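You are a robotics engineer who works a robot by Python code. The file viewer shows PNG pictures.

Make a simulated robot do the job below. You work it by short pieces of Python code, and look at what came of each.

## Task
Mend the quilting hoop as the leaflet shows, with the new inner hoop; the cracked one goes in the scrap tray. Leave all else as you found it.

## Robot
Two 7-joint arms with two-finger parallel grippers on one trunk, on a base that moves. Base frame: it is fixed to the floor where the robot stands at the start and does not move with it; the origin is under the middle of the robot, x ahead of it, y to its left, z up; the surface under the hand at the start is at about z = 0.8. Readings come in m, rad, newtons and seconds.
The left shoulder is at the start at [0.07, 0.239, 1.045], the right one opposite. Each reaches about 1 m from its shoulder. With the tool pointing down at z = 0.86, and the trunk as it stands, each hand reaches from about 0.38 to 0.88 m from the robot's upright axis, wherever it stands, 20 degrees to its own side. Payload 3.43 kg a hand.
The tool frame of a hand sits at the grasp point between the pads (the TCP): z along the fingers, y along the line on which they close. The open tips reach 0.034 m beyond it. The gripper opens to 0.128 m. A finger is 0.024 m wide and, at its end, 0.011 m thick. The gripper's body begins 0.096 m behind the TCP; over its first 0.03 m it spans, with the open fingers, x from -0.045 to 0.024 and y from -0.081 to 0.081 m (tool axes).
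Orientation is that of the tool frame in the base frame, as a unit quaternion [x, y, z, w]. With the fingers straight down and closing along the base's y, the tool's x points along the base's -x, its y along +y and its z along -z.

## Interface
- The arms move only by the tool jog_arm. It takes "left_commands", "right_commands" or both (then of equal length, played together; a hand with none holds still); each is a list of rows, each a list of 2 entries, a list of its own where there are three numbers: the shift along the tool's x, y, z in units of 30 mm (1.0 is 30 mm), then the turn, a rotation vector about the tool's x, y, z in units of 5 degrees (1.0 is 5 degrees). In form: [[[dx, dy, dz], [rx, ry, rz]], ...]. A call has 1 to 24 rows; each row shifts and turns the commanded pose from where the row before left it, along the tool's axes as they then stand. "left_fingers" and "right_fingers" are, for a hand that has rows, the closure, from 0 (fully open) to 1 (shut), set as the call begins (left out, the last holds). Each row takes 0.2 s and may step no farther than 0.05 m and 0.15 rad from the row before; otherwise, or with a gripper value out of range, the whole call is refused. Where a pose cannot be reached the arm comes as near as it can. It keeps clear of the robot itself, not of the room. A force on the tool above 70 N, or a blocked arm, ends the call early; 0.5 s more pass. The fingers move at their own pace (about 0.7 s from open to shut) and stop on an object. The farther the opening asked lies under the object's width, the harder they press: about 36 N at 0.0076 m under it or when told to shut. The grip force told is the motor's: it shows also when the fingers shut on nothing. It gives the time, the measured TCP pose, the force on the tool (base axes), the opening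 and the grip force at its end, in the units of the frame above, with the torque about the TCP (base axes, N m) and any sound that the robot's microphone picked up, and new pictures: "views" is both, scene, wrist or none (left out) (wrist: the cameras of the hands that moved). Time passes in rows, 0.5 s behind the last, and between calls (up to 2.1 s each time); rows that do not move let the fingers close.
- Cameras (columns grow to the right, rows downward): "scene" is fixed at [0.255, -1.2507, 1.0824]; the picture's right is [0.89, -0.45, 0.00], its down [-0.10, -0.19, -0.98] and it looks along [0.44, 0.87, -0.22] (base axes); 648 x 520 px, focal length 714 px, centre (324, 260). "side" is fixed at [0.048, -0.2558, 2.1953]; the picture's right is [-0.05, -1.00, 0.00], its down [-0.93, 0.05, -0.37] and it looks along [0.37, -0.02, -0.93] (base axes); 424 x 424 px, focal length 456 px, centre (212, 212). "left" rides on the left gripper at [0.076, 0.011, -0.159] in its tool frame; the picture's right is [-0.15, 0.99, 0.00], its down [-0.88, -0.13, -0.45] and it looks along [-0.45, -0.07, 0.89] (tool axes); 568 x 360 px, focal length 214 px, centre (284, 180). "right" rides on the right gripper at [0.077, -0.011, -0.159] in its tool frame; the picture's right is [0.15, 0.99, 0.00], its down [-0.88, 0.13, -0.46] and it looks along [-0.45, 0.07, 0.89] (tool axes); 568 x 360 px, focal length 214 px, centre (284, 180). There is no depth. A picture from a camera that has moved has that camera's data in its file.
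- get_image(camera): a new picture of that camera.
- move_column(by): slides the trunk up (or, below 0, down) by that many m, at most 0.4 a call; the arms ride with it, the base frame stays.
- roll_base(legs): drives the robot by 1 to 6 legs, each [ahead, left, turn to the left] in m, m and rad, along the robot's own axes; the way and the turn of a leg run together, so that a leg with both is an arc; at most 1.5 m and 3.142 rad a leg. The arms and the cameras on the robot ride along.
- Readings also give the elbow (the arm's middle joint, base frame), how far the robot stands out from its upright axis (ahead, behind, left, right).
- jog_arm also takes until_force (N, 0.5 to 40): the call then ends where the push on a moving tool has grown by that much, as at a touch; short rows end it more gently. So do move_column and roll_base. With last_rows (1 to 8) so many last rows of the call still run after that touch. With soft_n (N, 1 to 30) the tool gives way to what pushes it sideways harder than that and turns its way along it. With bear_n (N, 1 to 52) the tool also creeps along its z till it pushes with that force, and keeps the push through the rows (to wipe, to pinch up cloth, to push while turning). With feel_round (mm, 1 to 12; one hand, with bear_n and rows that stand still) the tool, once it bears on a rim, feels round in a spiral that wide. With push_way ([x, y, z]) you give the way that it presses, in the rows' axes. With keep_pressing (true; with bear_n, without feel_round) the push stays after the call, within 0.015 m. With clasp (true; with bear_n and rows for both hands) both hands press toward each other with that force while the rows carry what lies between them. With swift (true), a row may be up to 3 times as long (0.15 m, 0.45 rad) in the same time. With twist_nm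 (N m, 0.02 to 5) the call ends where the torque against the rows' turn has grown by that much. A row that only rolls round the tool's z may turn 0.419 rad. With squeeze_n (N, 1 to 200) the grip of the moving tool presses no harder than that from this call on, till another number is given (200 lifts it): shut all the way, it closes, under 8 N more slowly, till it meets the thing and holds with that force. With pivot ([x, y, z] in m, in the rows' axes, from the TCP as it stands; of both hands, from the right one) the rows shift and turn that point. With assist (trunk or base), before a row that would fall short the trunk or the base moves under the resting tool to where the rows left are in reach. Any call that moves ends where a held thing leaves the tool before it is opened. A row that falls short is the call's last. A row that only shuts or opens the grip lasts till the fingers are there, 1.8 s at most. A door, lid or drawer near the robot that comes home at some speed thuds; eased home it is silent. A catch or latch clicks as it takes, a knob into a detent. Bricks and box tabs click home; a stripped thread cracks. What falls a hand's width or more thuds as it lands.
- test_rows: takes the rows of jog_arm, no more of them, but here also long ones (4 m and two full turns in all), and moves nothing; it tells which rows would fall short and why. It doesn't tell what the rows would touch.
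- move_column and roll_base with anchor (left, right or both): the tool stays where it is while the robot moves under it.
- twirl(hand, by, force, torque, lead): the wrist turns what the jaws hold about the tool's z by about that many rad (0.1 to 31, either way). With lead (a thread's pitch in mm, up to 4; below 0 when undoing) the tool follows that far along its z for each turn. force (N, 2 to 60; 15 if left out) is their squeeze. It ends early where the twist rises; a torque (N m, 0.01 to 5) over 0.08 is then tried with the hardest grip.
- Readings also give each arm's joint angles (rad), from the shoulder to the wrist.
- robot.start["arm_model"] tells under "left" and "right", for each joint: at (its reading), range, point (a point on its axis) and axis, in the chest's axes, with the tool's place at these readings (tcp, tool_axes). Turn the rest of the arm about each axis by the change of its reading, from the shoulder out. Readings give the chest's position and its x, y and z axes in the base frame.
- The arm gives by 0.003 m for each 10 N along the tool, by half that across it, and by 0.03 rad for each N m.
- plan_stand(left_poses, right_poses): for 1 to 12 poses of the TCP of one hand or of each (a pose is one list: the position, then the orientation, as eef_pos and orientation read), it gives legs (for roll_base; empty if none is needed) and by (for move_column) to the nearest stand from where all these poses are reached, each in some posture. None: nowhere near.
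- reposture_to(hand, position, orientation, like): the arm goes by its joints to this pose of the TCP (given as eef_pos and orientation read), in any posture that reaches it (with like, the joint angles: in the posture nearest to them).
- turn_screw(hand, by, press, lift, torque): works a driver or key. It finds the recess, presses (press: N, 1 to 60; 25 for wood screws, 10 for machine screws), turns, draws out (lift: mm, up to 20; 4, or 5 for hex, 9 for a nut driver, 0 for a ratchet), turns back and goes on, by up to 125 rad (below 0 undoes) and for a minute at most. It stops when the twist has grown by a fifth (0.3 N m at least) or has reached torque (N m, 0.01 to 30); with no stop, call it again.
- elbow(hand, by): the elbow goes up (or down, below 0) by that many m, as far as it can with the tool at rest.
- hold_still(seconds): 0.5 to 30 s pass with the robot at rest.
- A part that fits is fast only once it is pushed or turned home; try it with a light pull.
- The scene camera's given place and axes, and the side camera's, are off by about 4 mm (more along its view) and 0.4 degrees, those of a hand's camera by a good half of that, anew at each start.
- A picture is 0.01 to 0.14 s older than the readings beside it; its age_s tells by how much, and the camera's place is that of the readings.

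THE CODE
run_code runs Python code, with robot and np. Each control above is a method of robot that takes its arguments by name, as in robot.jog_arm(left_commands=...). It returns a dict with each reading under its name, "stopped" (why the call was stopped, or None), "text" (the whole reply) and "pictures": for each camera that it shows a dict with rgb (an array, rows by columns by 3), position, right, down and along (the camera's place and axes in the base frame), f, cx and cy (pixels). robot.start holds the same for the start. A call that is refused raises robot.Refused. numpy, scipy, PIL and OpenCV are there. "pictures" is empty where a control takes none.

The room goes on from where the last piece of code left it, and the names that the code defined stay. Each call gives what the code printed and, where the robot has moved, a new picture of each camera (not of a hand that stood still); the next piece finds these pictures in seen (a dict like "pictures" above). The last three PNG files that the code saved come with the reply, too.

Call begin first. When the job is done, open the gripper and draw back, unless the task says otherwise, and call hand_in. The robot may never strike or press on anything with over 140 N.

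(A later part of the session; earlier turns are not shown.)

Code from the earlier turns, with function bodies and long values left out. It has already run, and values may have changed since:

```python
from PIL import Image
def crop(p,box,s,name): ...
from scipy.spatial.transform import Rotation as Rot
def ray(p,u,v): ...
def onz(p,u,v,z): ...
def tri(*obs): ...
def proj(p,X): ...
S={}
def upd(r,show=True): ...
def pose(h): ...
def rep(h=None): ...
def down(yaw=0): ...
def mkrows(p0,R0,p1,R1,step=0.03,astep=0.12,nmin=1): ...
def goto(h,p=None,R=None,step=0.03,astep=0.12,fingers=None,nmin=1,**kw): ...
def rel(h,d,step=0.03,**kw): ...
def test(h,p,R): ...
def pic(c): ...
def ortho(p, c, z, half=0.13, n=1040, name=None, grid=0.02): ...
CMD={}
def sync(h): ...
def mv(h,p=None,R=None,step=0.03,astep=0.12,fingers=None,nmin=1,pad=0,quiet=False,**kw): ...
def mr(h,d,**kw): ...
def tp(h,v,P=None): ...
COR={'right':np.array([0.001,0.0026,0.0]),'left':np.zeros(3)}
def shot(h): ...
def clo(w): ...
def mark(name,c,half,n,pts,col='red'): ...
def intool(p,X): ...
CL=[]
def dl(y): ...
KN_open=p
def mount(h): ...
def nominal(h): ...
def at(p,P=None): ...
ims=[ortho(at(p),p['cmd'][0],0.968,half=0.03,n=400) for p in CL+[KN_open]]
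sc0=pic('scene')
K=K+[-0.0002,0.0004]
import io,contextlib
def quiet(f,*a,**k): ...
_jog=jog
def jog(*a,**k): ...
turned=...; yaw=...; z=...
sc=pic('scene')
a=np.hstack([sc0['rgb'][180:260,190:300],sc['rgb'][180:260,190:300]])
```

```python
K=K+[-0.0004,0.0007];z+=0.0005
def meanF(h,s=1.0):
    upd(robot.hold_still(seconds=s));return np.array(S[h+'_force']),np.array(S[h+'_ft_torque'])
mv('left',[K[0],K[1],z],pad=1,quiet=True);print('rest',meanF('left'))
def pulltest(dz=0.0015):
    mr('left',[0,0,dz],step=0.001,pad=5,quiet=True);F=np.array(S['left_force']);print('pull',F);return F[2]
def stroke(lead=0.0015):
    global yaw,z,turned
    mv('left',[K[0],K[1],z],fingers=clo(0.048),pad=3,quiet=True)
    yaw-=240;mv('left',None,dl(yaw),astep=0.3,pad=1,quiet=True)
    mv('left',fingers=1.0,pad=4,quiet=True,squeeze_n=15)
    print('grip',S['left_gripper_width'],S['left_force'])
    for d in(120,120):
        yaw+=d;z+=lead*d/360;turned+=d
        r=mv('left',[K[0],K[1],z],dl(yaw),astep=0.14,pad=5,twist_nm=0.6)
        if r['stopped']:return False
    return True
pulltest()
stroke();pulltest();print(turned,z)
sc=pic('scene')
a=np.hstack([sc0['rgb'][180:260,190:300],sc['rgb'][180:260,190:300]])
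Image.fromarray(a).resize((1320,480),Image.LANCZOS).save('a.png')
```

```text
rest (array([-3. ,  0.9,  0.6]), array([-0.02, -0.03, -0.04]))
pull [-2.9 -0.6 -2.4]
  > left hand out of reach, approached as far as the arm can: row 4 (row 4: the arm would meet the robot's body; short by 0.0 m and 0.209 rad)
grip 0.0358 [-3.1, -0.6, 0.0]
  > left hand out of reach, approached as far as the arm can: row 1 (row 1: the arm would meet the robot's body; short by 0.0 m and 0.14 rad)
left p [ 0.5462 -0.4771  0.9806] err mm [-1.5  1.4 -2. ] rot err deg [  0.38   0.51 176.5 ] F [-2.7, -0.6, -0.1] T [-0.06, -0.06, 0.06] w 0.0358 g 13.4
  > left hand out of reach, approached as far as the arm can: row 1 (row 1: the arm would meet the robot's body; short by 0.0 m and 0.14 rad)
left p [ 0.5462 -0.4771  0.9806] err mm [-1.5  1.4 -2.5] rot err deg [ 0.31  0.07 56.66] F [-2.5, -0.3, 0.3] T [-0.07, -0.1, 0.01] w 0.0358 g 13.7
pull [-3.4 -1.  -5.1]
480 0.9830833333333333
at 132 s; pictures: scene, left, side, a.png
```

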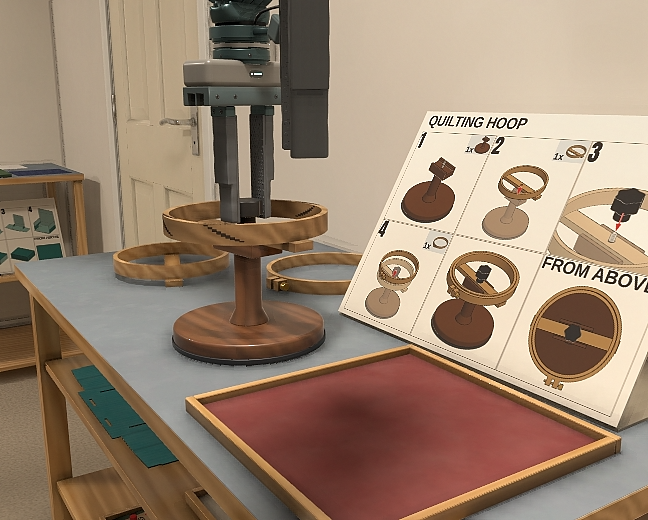

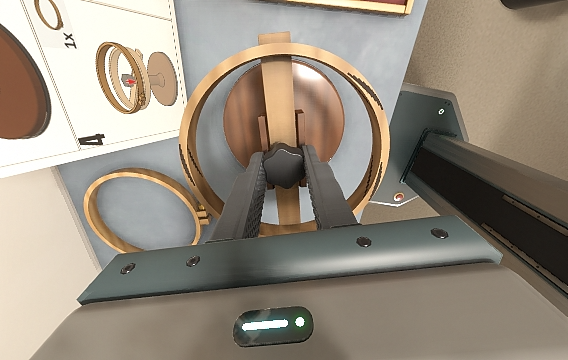

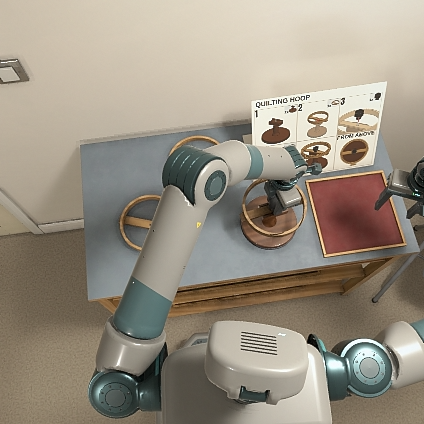

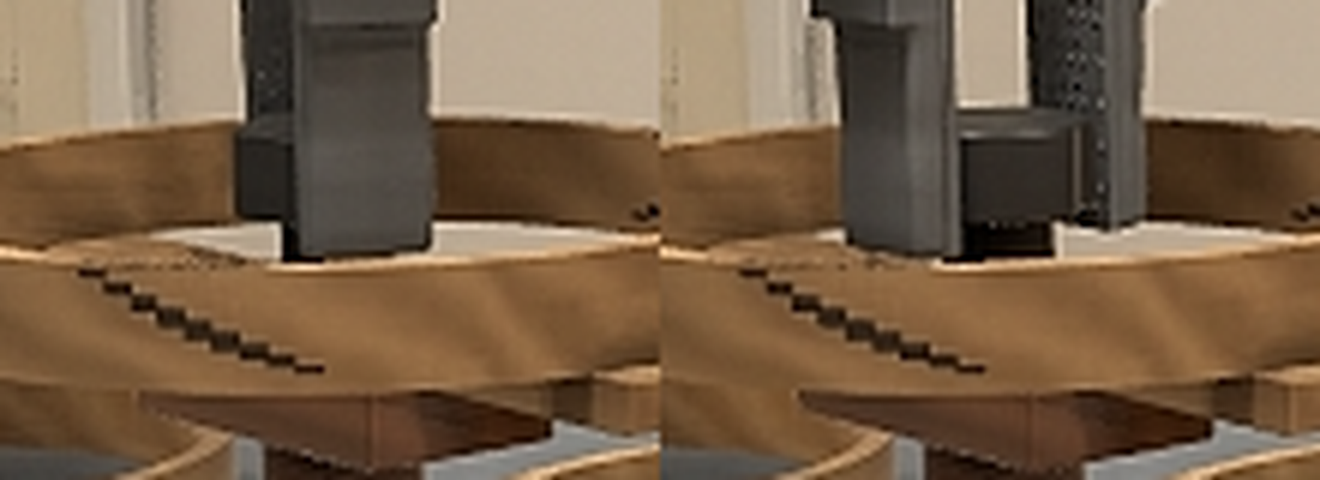

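```python
_mv=mv
def mv(h,*a,**k):
    r=_mv(h,*a,**k)
    if 'out of reach' in r['text'] and not r['stopped']:
        sync(h);r['stopped']='reach';print('REACH, synced')
    return r
def yawof(R):
    y=R.as_matrix()[:,1];return np.degrees(np.arctan2(-y[0],y[1]))
sync('left');rep('left');turned=240
yaw=yawof(pose('left')[1]);print(yaw)
z=0.9821
mv('left',fingers=clo(0.050),pad=4)
def turn_to(y,astep=0.14,p=None,**k):
    global yaw
    n=int(np.ceil(abs(y-yaw)/120));y0=yaw;p0=CMD['left'][0]
    for i in range(1,n+1):
        yaw=y0+(y-y0)*i/n
        r=mv('left',None if p is None else p0+(np.array(p)-p0)*i/n,dl(yaw),astep=astep,**k)
        if r['stopped']:return r
    return r
turn_to(52.3,p=[K[0],K[1],z])
turn_to(-187.7,astep=0.25,pad=1)
rep('left')
p=shot('left')
im=ortho(at(p),p['cmd'][0],0.969,half=0.04,n=600);im[300,::4]=(255,0,0);im[::4,300]=(255,0,0);Image.fromarray(im).save('a.png')
```

```text
left p [ 0.5463 -0.4772  0.9806] z [ 0. -0. -1.] y [-0.9471 -0.3208  0.    ] F [-3.4, -1.0, -5.1] T [-0.06, -0.08, 0.0] w 0.0358 g 13.4 
   q [2.155, -0.353, -2.431, 1.464, 2.548, -0.794, 3.021] elb [0.4148, -0.2464, 1.4358]
108.71159969934635
left p [ 0.5462 -0.4775  0.9805] err mm [-0.1 -0.3 -0.1] rot err deg [0. 0. 0.] F [0.5, -0.5, -0.6] T [0.03, 0.0, -0.04] w 0.0505 g 0.0
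left p [ 0.5471 -0.4794  0.9842] err mm [-0.6 -0.9  2.1] rot err deg [-0.26  0.03  0.16] F [0.5, -0.2, -1.2] T [0.01, 0.03, 0.04] w 0.0505 g 0.2
left p [ 0.547  -0.4797  0.9842] err mm [-0.7 -1.2  2.1] rot err deg [-0.27 -0.11  0.29] F [-0.8, 0.3, 0.0] T [0.01, -0.02, 0.01] w 0.0505 g 0.1
left p [ 0.5473 -0.4793  0.9836] err mm [-0.4 -0.8  1.5] rot err deg [-0.15  0.07  0.25] F [-0.1, -0.2, 0.3] T [0.02, 0.03, -0.02] w 0.0505 g 0.0
left p [ 0.5473 -0.4793  0.9836] z [-0.0025 -0.0079 -1.    ] y [-0.1297 -0.9915  0.0081] F [-0.1, -0.2, 0.3] T [0.02, 0.03, -0.02] w 0.0505 g 0.0 
   q [1.7, -0.08, -1.766, 1.459, 1.724, -1.374, -1.759] elb [0.49, -0.1425, 1.2808]
at 140 s; pictures: scene, left, side, a.png
```

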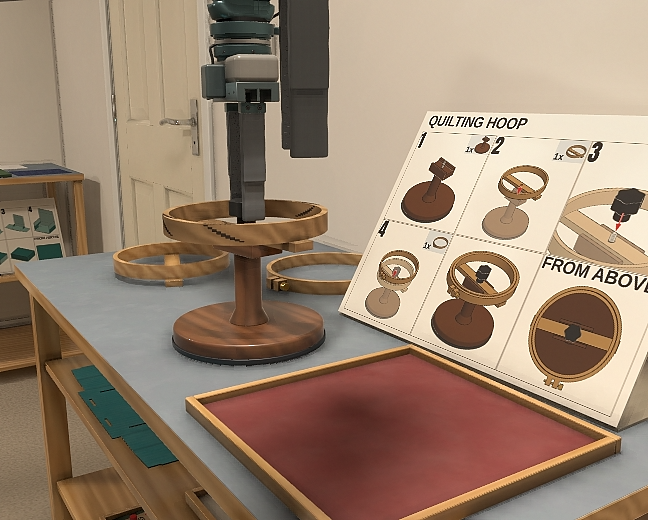

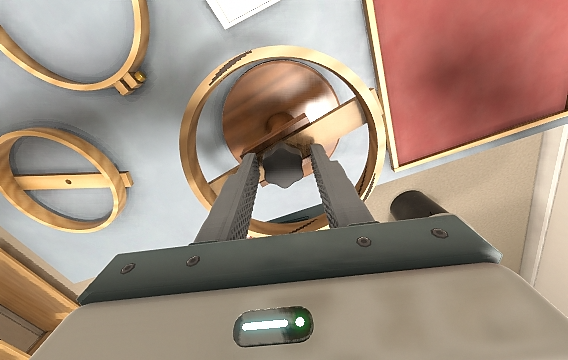

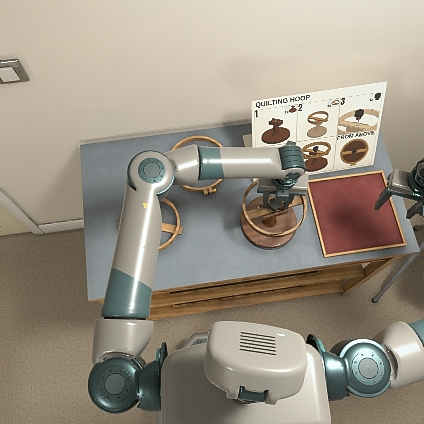

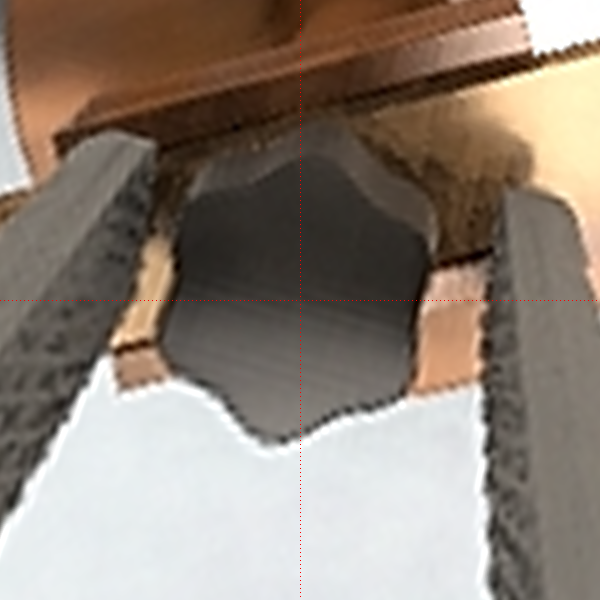

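```python
TL=Rot.from_rotvec(np.radians([-0.05,0.05,0]))
K=np.array([0.5470,-0.4775]);z=0.9803
def forward(lead=0.0015,parts=(120,120)):
    global yaw,z,turned,K
    Fs=[]
    for d in parts:
        z+=lead*d/360;turned+=d
        r=turn_to(yaw+d,p=[K[0],K[1],z],pad=5,twist_nm=0.6)
        if r['stopped']:return False
        Fs.append(S['left_force'])
    F=np.mean(Fs,0);K=K+np.clip(F[:2]*0.00012,-.001,.001);return True
def back(y=-187.7):
    mv('left',fingers=clo(0.048),pad=3,quiet=True)
    r=turn_to(y,astep=0.3,p=[K[0],K[1],z],pad=1,quiet=True)
    assert not r['stopped']
def grip(n=20):
    mv('left',fingers=1.0,pad=5,quiet=True,squeeze_n=n);print('grip',S['left_gripper_width'],S['left_force'])
mv('left',[K[0],K[1],z],dl(yaw),pad=1);grip();forward();pulltest();print(turned,z,K)
sc=pic('scene')
a=np.hstack([sc0['rgb'][180:260,190:300],sc['rgb'][180:260,190:300]])
Image.fromarray(a).resize((1320,480),Image.LANCZOS).save('a.png')
```

```text
left p [ 0.5482 -0.478   0.9823] err mm [ 1.2 -0.5  2. ] rot err deg [-0.4   0.1   0.36] F [-0.3, 0.4, -0.8] T [0.01, 0.0, 0.01] w 0.0505 g 0.0
grip 0.0354 [-0.5, 2.7, -0.7]
left p [ 0.5475 -0.4781  0.9824] err mm [ 0.5 -0.6  1.6] rot err deg [-0.08 -0.24  0.03] F [-1.5, 2.6, -0.2] T [0.26, -0.12, 0.0] w 0.0354 g 17.4
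left p [ 0.5472 -0.4776  0.9831] err mm [ 0.2 -0.1  1.8] rot err deg [-0.21 -0.05  0.68] F [-1.3, 2.3, 1.6] T [0.01, -0.02, -0.05] w 0.035 g 21.7
pull [-0.9  2.8 -3.4]
480 0.9812999999999998 [ 0.5468 -0.4772]
at 153 s; pictures: scene, left, side, a.png
```

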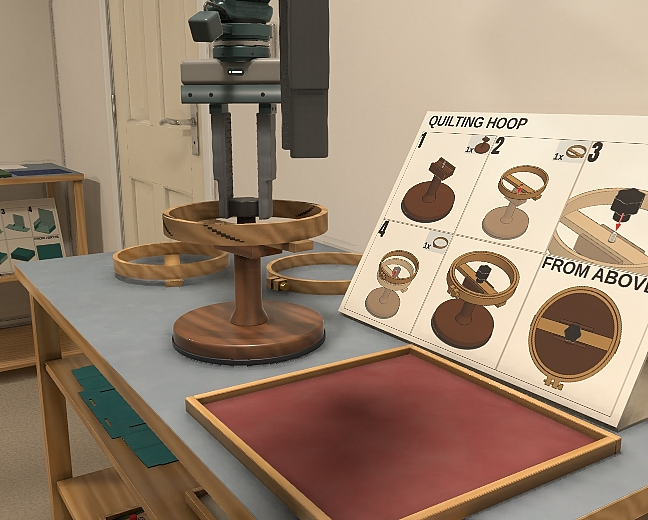

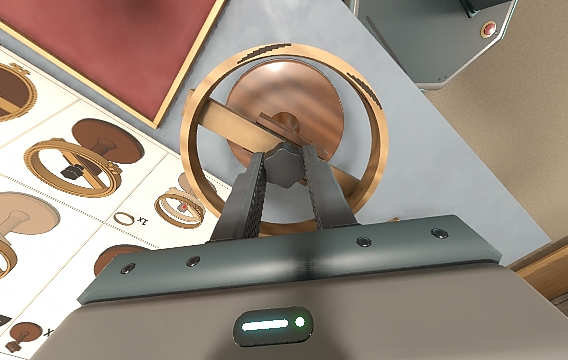

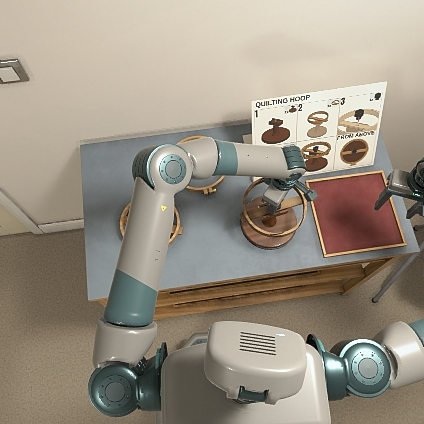

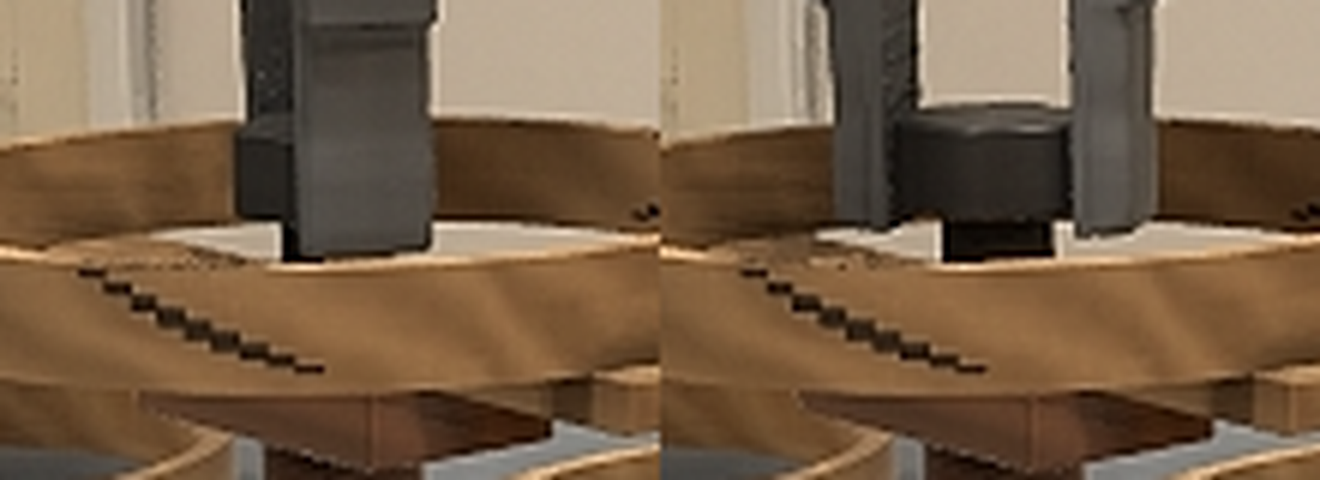

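```python
z+=0.0005
def isfree():
    f=pulltest(0.0015)
    if f<-2.2: return False
    f=pulltest(0.001)
    if f<-2.2: return False
    f=pulltest(0.001)
    return f>-2.2
for i in range(3):
    back();grip()
    if not forward(0.002):break
    print(turned,z,K)
    if isfree(): print('FREE');break
sc=pic('scene')
a=np.hstack([sc0['rgb'][180:260,190:300],sc['rgb'][180:260,190:300]])
Image.fromarray(a).resize((1320,480),Image.LANCZOS).save('a.png')
```

```text
grip 0.0352 [3.1, 1.0, 0.6]
left p [ 0.5465 -0.4767  0.9841] err mm [-0.3  0.5  1.6] rot err deg [ 0.21 -0.02  0.38] F [-1.0, 5.2, 4.0] T [0.25, 0.07, -0.04] w 0.0352 g 18.4
left p [ 0.5468 -0.4783  0.9832] err mm [-0.  -1.1  0.1] rot err deg [-0.1   0.    0.42] F [-0.3, -1.1, 2.4] T [0.07, 0.19, -0.03] w 0.0352 g 17.7
720 0.9831333333333332 [ 0.5468 -0.477 ]
pull [-3.2  0.3 -0.3]
pull [-1.6 -2.3 -2.1]
pull [-2.6 -2.  -7.1]
grip 0.0352 [-0.8, 3.1, 0.5]
left p [ 0.5465 -0.4778  0.9828] err mm [-0.3 -0.8 -1. ] rot err deg [-0.11 -0.08  0.54] F [-4.5, 1.9, 0.4] T [0.19, -0.14, -0.03] w 0.0352 g 17.0
left p [ 0.5482 -0.4782  0.9834] err mm [ 1.4 -1.2 -1.1] rot err deg [-0.1   0.    0.32] F [-2.1, 0.1, -0.1] T [-0.02, -0.02, -0.02] w 0.0352 g 17.1
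960 0.9844666666666666 [ 0.5464 -0.4768]
pull [-2.1  1.5 -2.8]
grip 0.0354 [2.9, 0.1, -0.4]
left p [ 0.5464 -0.4776  0.9827] err mm [ 0.  -0.8 -2.4] rot err deg [ 0.08 -0.21  0.54] F [-3.0, 2.6, 0.1] T [0.22, -0.13, -0.05] w 0.0354 g 17.3
left p [ 0.5471 -0.4791  0.9846] err mm [ 0.7 -2.3 -1.2] rot err deg [0.05 0.21 0.42] F [-2.1, -0.7, 2.0] T [-0.01, 0.03, -0.03] w 0.0354 g 18.2
1200 0.9858 [ 0.5461 -0.4767]
pull [-2.4 -0.6 -2.6]
at 208 s; pictures: scene, side, a.png
```

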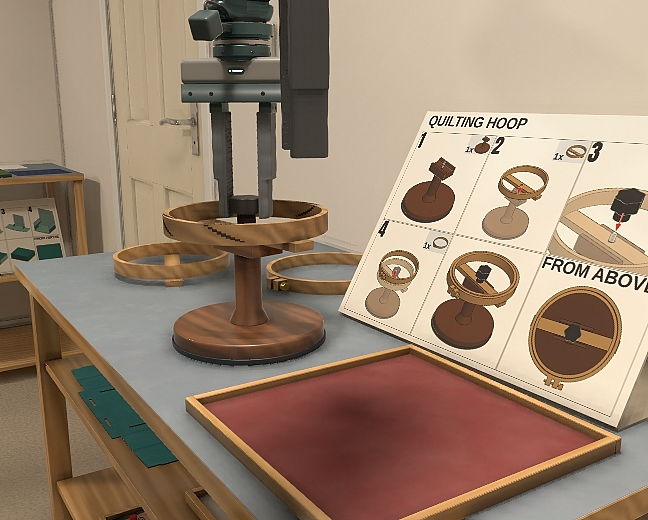

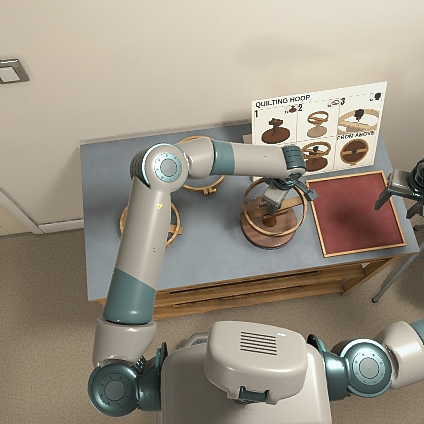

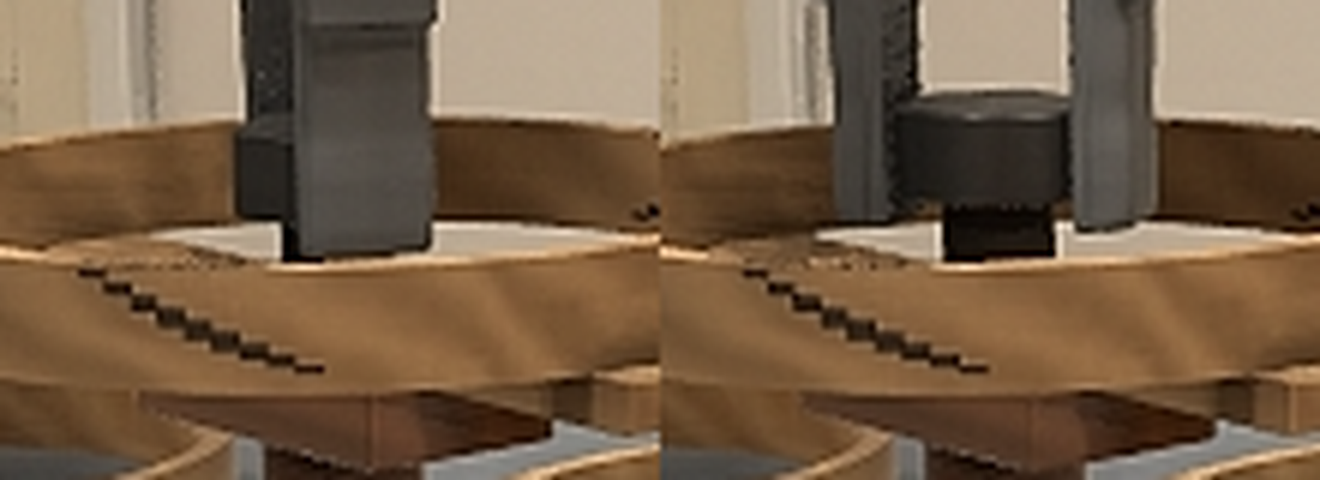

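```python
def isfree():
    for dz in(0.0015,0.001,0.001,0.001,0.0015):
        f=pulltest(dz)
        if f<-3.0: return False
    return True
def blend(h,a=0.5):
    p,R=CMD[h];pm,Rm=pose(h)
    CMD[h]=(p+a*(pm-p),Rot.from_rotvec(a*(Rm*R.inv()).as_rotvec())*R)
TL=Rot.identity();K=np.array([0.5465,-0.4778]);z=0.985
def back(y=-187.7):
    mv('left',fingers=clo(0.048),pad=3,quiet=True);blend('left')
    r=turn_to(y,astep=0.3,p=[K[0],K[1],z],pad=1,quiet=True)
    assert not r['stopped']
    blend('left');mv('left',[K[0],K[1],z],dl(yaw),quiet=True)
FREE=False
for i in range(4):
    back();grip()
    if not forward(0.0015):break
    print(turned,z,K)
    if isfree(): print('FREE');FREE=True;break
sc=pic('scene')
a=np.hstack([sc0['rgb'][180:260,190:300],sc['rgb'][180:260,190:300]])
Image.fromarray(a).resize((1320,480),Image.LANCZOS).save('a.png')
```

```text
grip 0.0353 [-1.5, 3.2, 0.2]
left p [ 0.5478 -0.479   0.9845] err mm [ 1.3 -1.2 -1. ] rot err deg [ 0.1  -0.06  0.38] F [0.0, 2.9, 3.9] T [-0.04, -0.02, -0.04] w 0.0353 g 18.0
left p [ 0.5468 -0.4767  0.9849] err mm [ 0.3  1.1 -1.1] rot err deg [ 0.15 -0.05  0.52] F [1.9, 1.2, 2.8] T [0.02, -0.01, 0.01] w 0.0353 g 17.6
1440 0.9859999999999999 [ 0.5466 -0.4776]
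pull [2.5 1.4 1.1]
pull [ 3.1  1.  -0.6]
pull [ 1.1  0.4 -0.3]
pull [ 1.   1.4 -0.3]
pull [ 0.1  1.3 -0.6]
FREE
at 231 s; pictures: scene, left, side, a.png
```

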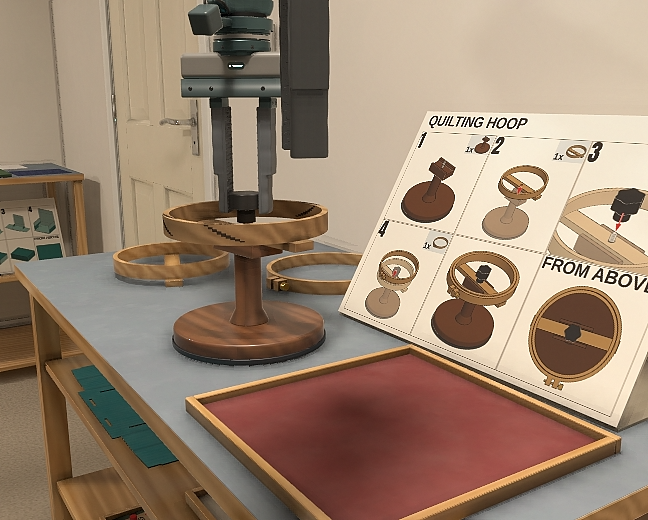

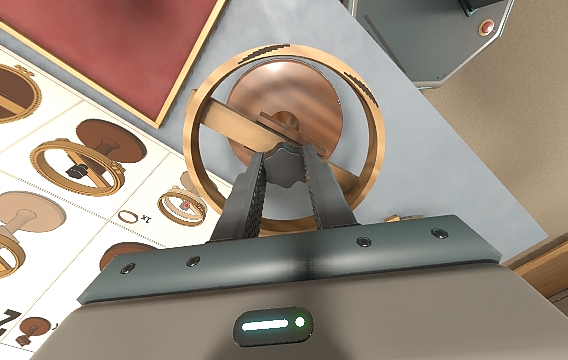

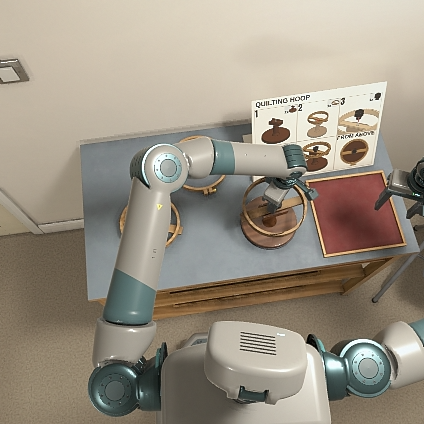

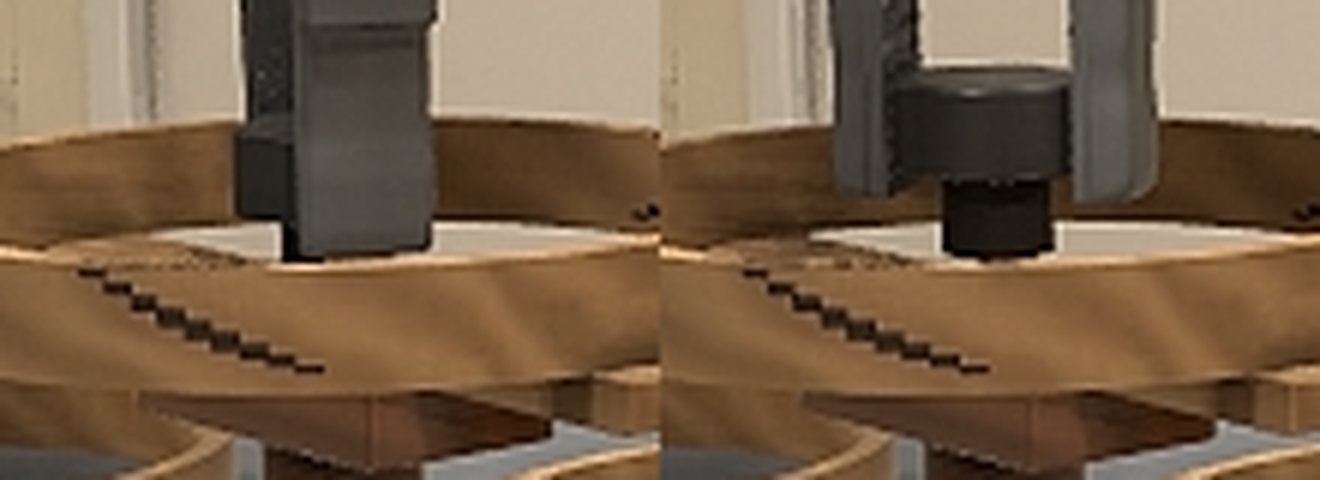

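```python
KREF=[]
def kref():
    p=shot('left');p['sc']=pic('scene');KREF.append(p)
kref();print(pose('left')[0],CMD['left'][0])
mr('left',[0,0,0.005],step=0.002,until_force=4,pad=2);kref()
mr('left',[0,0,0.01],step=0.004,until_force=4,pad=2);kref()
mr('left',[0,0,0.02],step=0.006,until_force=4,pad=2);kref()
a=np.hstack([k['sc']['rgb'][150:260,205:290] for k in KREF])
Image.fromarray(a).resize((1360,440),Image.LANCZOS).save('a.png')
a=np.hstack([k['rgb'][90:200,240:330] for k in KREF])
Image.fromarray(a).resize((1440,440),Image.LANCZOS).save('b.png')
mr('left',[0,0,0.04],step=0.02)
mv('left',[0.58,-0.25,1.08],dl(20),step=0.025)
mv('left',[0.68,0.08,1.08],dl(0),step=0.025,pad=1)
rep('left')
```

```text
[ 0.5473 -0.478   0.9886] [ 0.5465 -0.4778  0.992 ]
left p [ 0.5461 -0.4784  0.9936] err mm [-0.4 -0.6 -3.4] rot err deg [ 0.15 -0.05  0.16] F [0.3, -0.2, -0.6] T [-0.03, 0.03, -0.01] w 0.0353 g 17.7
left p [ 0.5461 -0.4787  1.0033] err mm [-0.4 -0.9 -3.7] rot err deg [ 0.15 -0.05  0.16] F [-0.4, 0.3, -0.2] T [-0.01, -0.01, -0.04] w 0.0353 g 17.3
left p [ 0.5469 -0.4794  1.023 ] err mm [ 0.4 -1.6 -4. ] rot err deg [ 0.15 -0.05  0.16] F [-0.8, 0.1, -0.3] T [0.04, -0.02, -0.02] w 0.0353 g 17.5
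left p [ 0.5458 -0.4785  1.0636] err mm [-0.7 -0.7 -3.4] rot err deg [ 0.15 -0.05  0.16] F [0.7, -0.3, -0.7] T [0.01, -0.03, -0.03] w 0.0353 g 18.1
left p [ 0.5785 -0.2513  1.0754] err mm [-1.5 -1.3 -4.6] rot err deg [ 0.15 -0.21  0.39] F [0.1, 0.0, -0.4] T [-0.02, 0.01, 0.04] w 0.0353 g 17.6
left p [0.6768 0.0819 1.0766] err mm [-3.2  1.9 -3.4] rot err deg [-0.11  0.    0.23] F [0.2, -0.2, -0.5] T [-0.02, 0.0, 0.03] w 0.0353 g 18.2
left p [0.6768 0.0819 1.0766] z [ 0.    -0.002 -1.   ] y [-0.004  1.    -0.002] F [0.2, -0.2, -0.5] T [-0.02, 0.0, 0.03] w 0.0353 g 18.2 
   q [1.955, 0.831, -2.023, 1.408, 1.85, -1.452, 0.508] elb [0.3621, 0.2165, 1.3437]
at 243 s; pictures: scene, left, side, a.png, b.png
```

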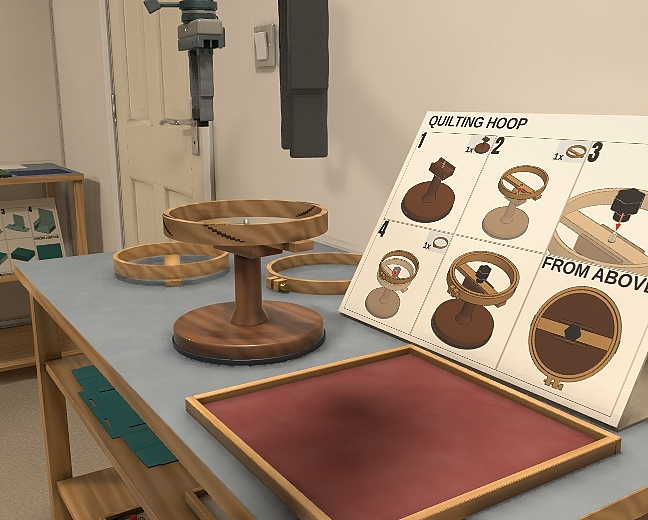

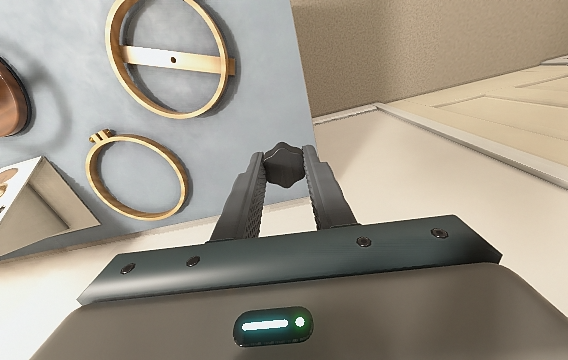

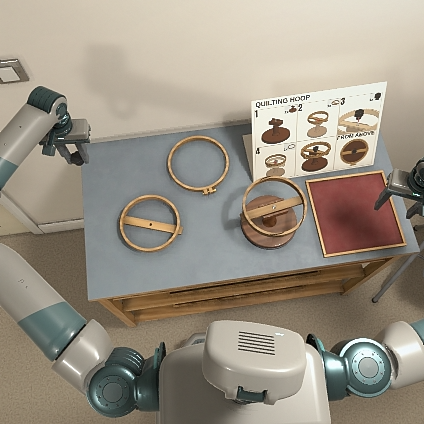

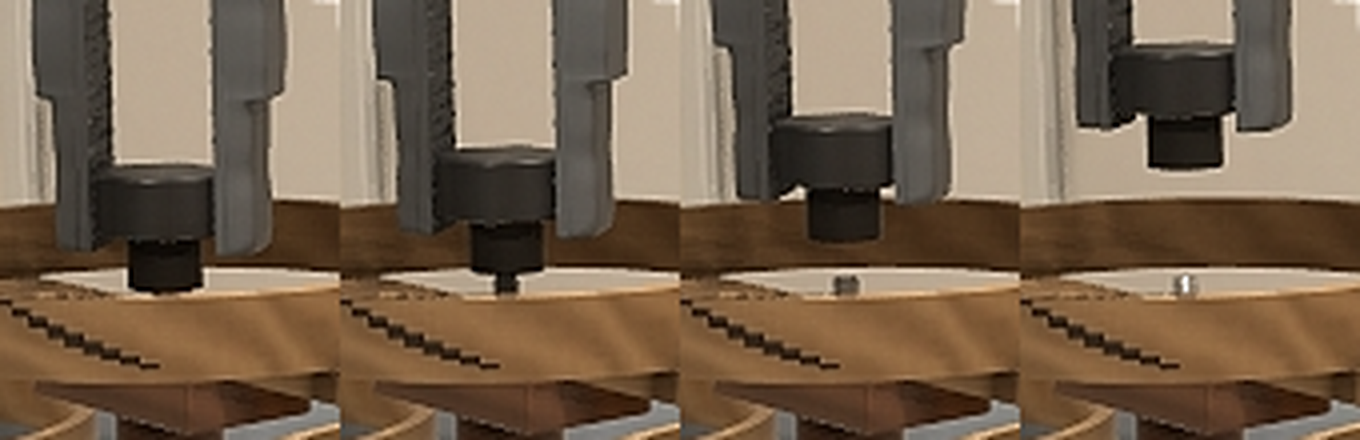

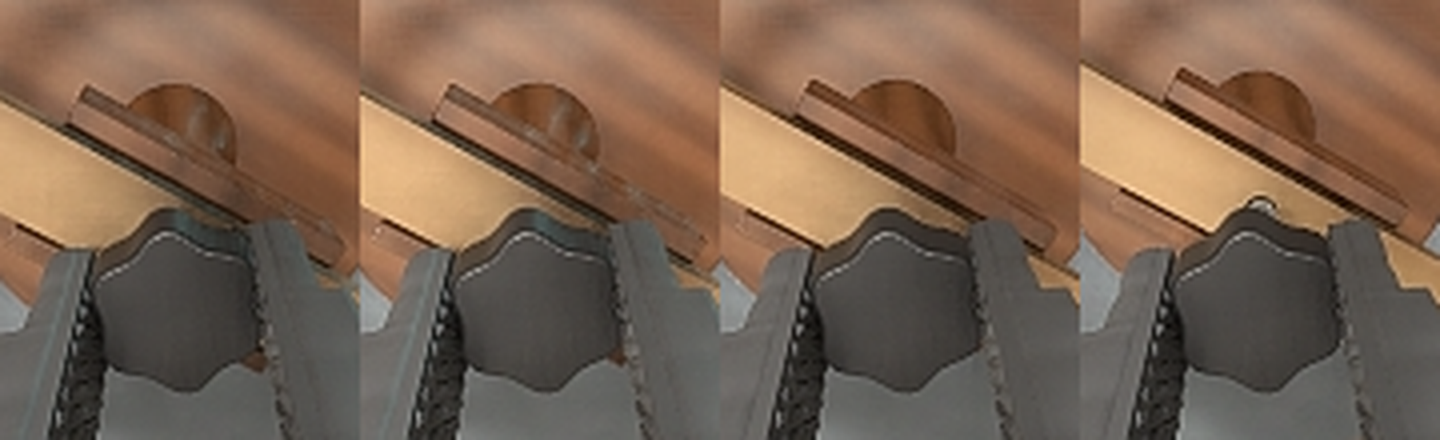

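```python
sync('left');blend('right')
C=np.array([0.5468,-0.4778]);A=np.radians(14.35)
U=np.array([-np.cos(A),-np.sin(A)]);T=np.array([-np.sin(A),np.cos(A)])
GB=C-0.060*T;PSI=-75.65
mv('right',[GB[0],GB[1],1.06],down(PSI),fingers=clo(0.044),pad=1);blend('right')
mv('right',[GB[0],GB[1],1.00],down(PSI),step=0.015,pad=2)
p=shot('right')
ortho(at(p),C,0.934,half=0.11,n=1100,name='a.png',grid=0.01)
mark('a.png',C,0.11,1100,[C,GB]+[GB+a*T+b*U for a in(-.012,.012) for b in(-.022,.022)])
rep('right')
```

```text
right p [ 0.5624 -0.5352  1.0617] err mm [0.7 0.7 1.7] rot err deg [ 0.23  0.11 -0.22] F [-0.5, 0.0, -0.4] T [0.0, 0.02, 0.03] w 0.0441 g 0.1
right p [ 0.5604 -0.5363  0.999 ] err mm [-1.3 -0.4 -1. ] rot err deg [-0.07 -0.09 -0.22] F [0.1, -0.1, -0.1] T [0.0, 0.01, 0.0] w 0.0441 g 0.1
right p [ 0.5604 -0.5363  0.999 ] z [ 0.0016 -0.0012 -1.    ] y [0.9697 0.2441 0.0012] F [0.1, -0.1, -0.1] T [0.0, 0.01, 0.0] w 0.0441 g 0.1 
   q [1.531, 0.778, -1.538, 1.965, -1.602, 1.587, -0.63] elb [0.395, -0.8366, 1.2331]
at 247 s; pictures: scene, right, side, a.png
```

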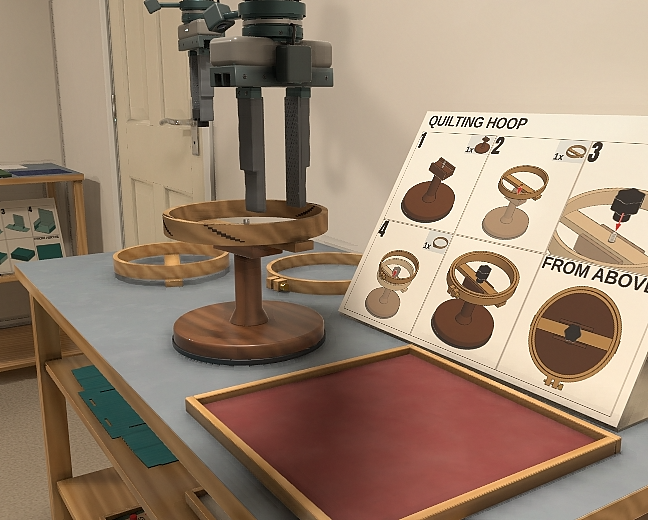

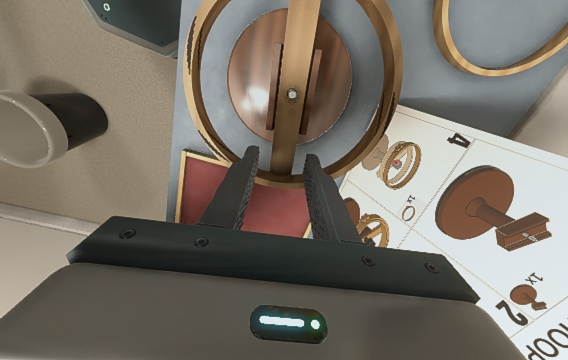

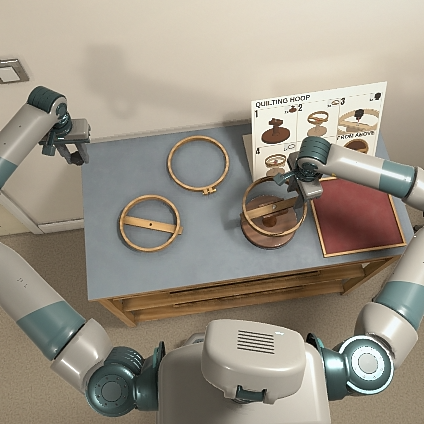

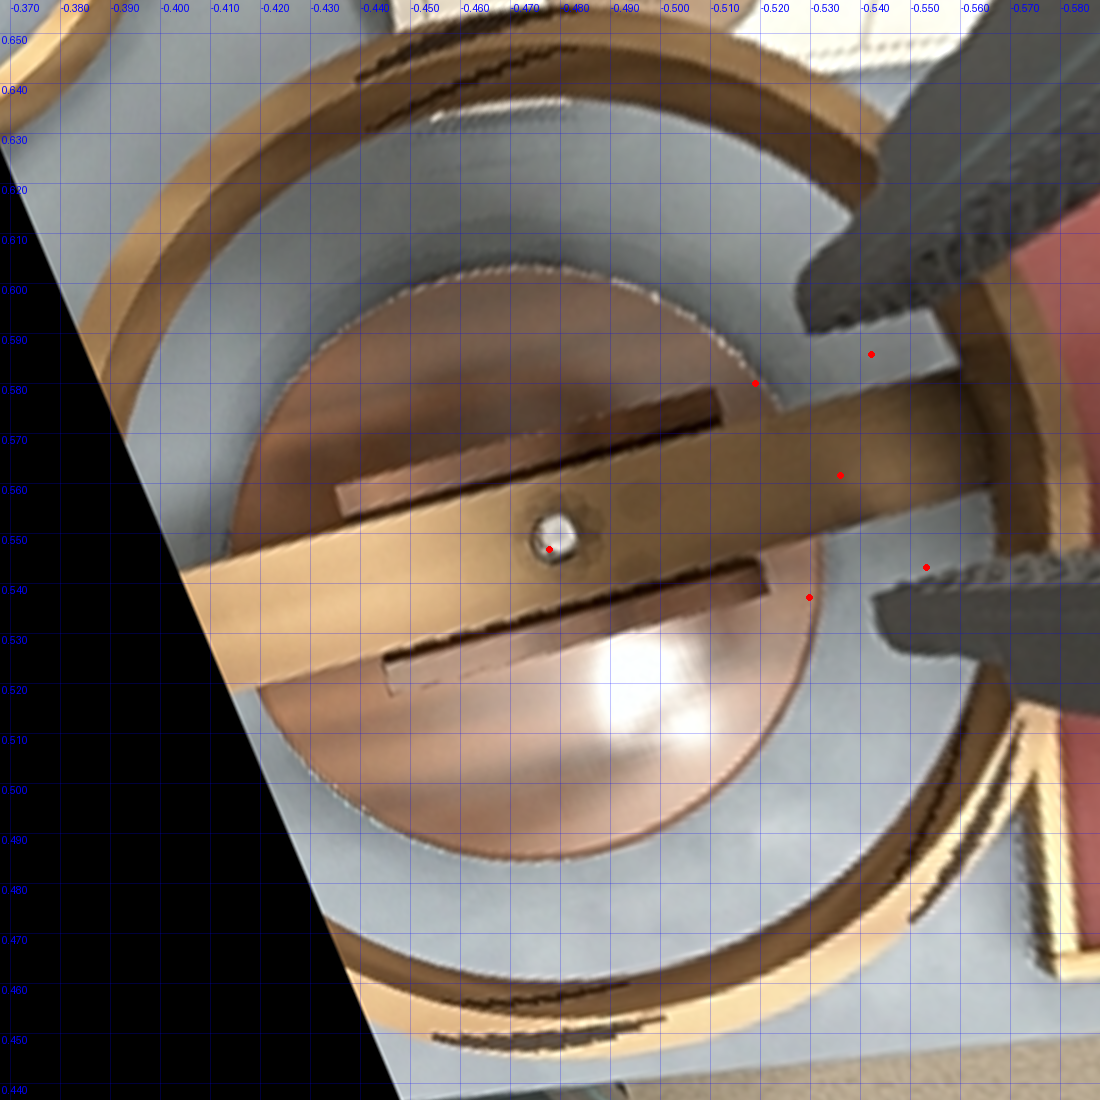

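```python
GB=GB+[0.0020,0.0003]
mv('right',[GB[0],GB[1],0.9605],down(PSI),step=0.005,pad=2,until_force=5)
BAR_open=shot('right')
mv('right',fingers=1.0,pad=6,squeeze_n=10)
mv('right',fingers=1.0,pad=3,squeeze_n=200)
BAR_grip=shot('right');BAR_grip['sc']=pic('scene')
a=np.hstack([BAR_open['rgb'][30:200,230:350],BAR_grip['rgb'][30:200,230:350]])
Image.fromarray(a).resize((1200,850),Image.LANCZOS).save('a.png')
crop(BAR_grip['sc'],(150,150,350,290),5,'b.png')
```

```text
right p [ 0.5636 -0.5356  0.9617] err mm [-0.1  0.   1.2] rot err deg [-0.07 -0.09 -0.22] F [0.7, 0.2, 0.0] T [0.03, -0.01, 0.01] w 0.0441 g 0.0
right p [ 0.5623 -0.5359  0.962 ] err mm [-1.4 -0.3  1.5] rot err deg [-0.2   0.3   0.03] F [-0.5, -0.7, 0.5] T [-0.08, 0.1, 0.13] w 0.0256 g 7.8
right p [ 0.5623 -0.5359  0.9621] err mm [-1.4 -0.3  1.6] rot err deg [-0.27  0.21  0.35] F [-3.2, -1.4, 0.5] T [-0.09, 0.06, 0.07] w 0.025 g 35.1
at 253 s; pictures: scene, right, side, a.png, b.png
```

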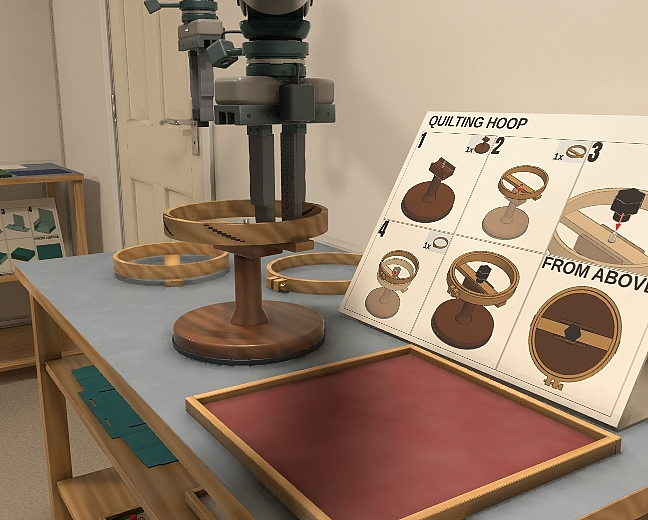

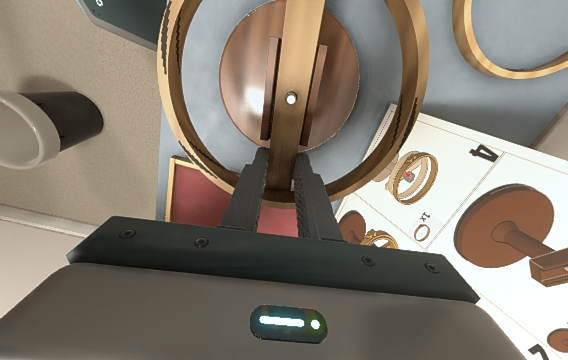

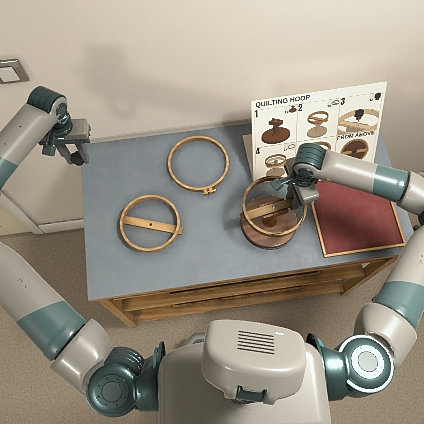

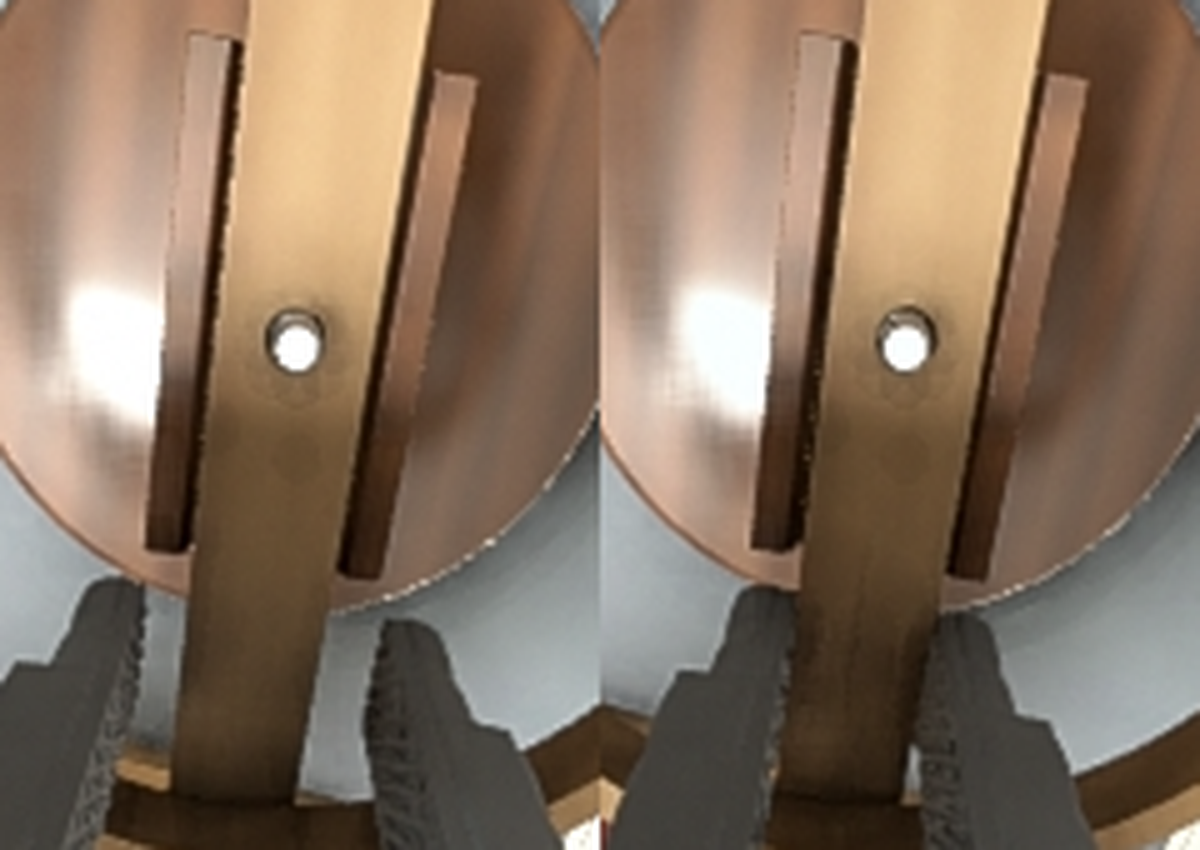

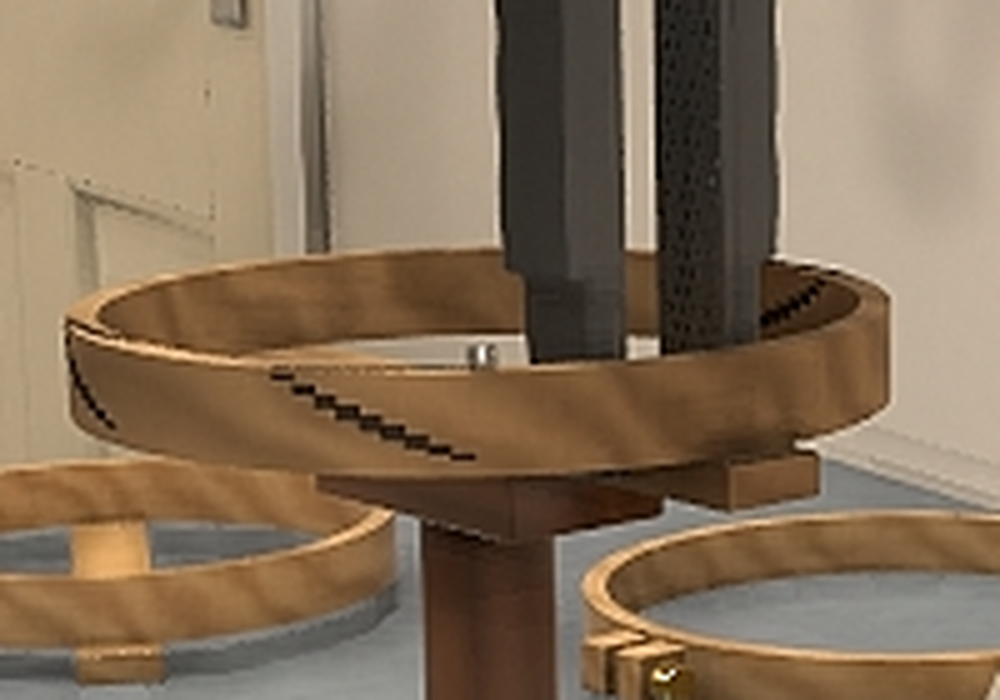

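```python
GB=GB+U*0.0012
mv('right',[GB[0],GB[1],0.9605],down(PSI+0.3),pad=3)
BREF=[]
def bref():
    p=shot('right');p['sc']=pic('scene');BREF.append(p)
bref()
for dz in(0.006,0.01,0.012,0.012):
    r=mr('right',[0,0,dz],step=0.002,until_force=5,pad=2);bref()
    if r['stopped']:break
a=np.hstack([k['rgb'][30:170,255:330] for k in BREF])
Image.fromarray(a).resize((a.shape[1]*4,560),Image.LANCZOS).save('a.png')
crop(BREF[-1]['sc'],(150,130,350,290),5,'b.png')
```

```text
right p [ 0.5621 -0.5359  0.962 ] err mm [-0.4  0.   1.5] rot err deg [-0.09  0.07 -0.11] F [-0.1, 0.0, -0.3] T [-0.05, 0.01, 0.02] w 0.025 g 35.2
right p [ 0.563  -0.5352  0.9678] err mm [0.5 0.7 1.3] rot err deg [-0.16 -0.02 -0.11] F [0.3, 0.7, -1.2] T [-0.07, -0.04, 0.01] w 0.025 g 34.9
right p [ 0.5625 -0.5353  0.9774] err mm [-0.   0.6  0.9] rot err deg [-0.14 -0.18 -0.27] F [-1.0, 0.5, -1.2] T [-0.04, -0.03, 0.02] w 0.025 g 34.7
right p [ 0.5629 -0.5351  0.9884] err mm [ 0.4  0.8 -0.1] rot err deg [-0.16 -0.02 -0.27] F [0.6, -0.9, -1.8] T [-0.04, 0.01, -0.01] w 0.025 g 34.9
right p [ 0.564  -0.5355  1.0008] err mm [1.5 0.4 0.3] rot err deg [-0.16 -0.02 -0.11] F [0.3, 0.4, -0.2] T [-0.05, -0.01, 0.0] w 0.025 g 34.7
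at 261 s; pictures: scene, right, side, a.png, b.png
```

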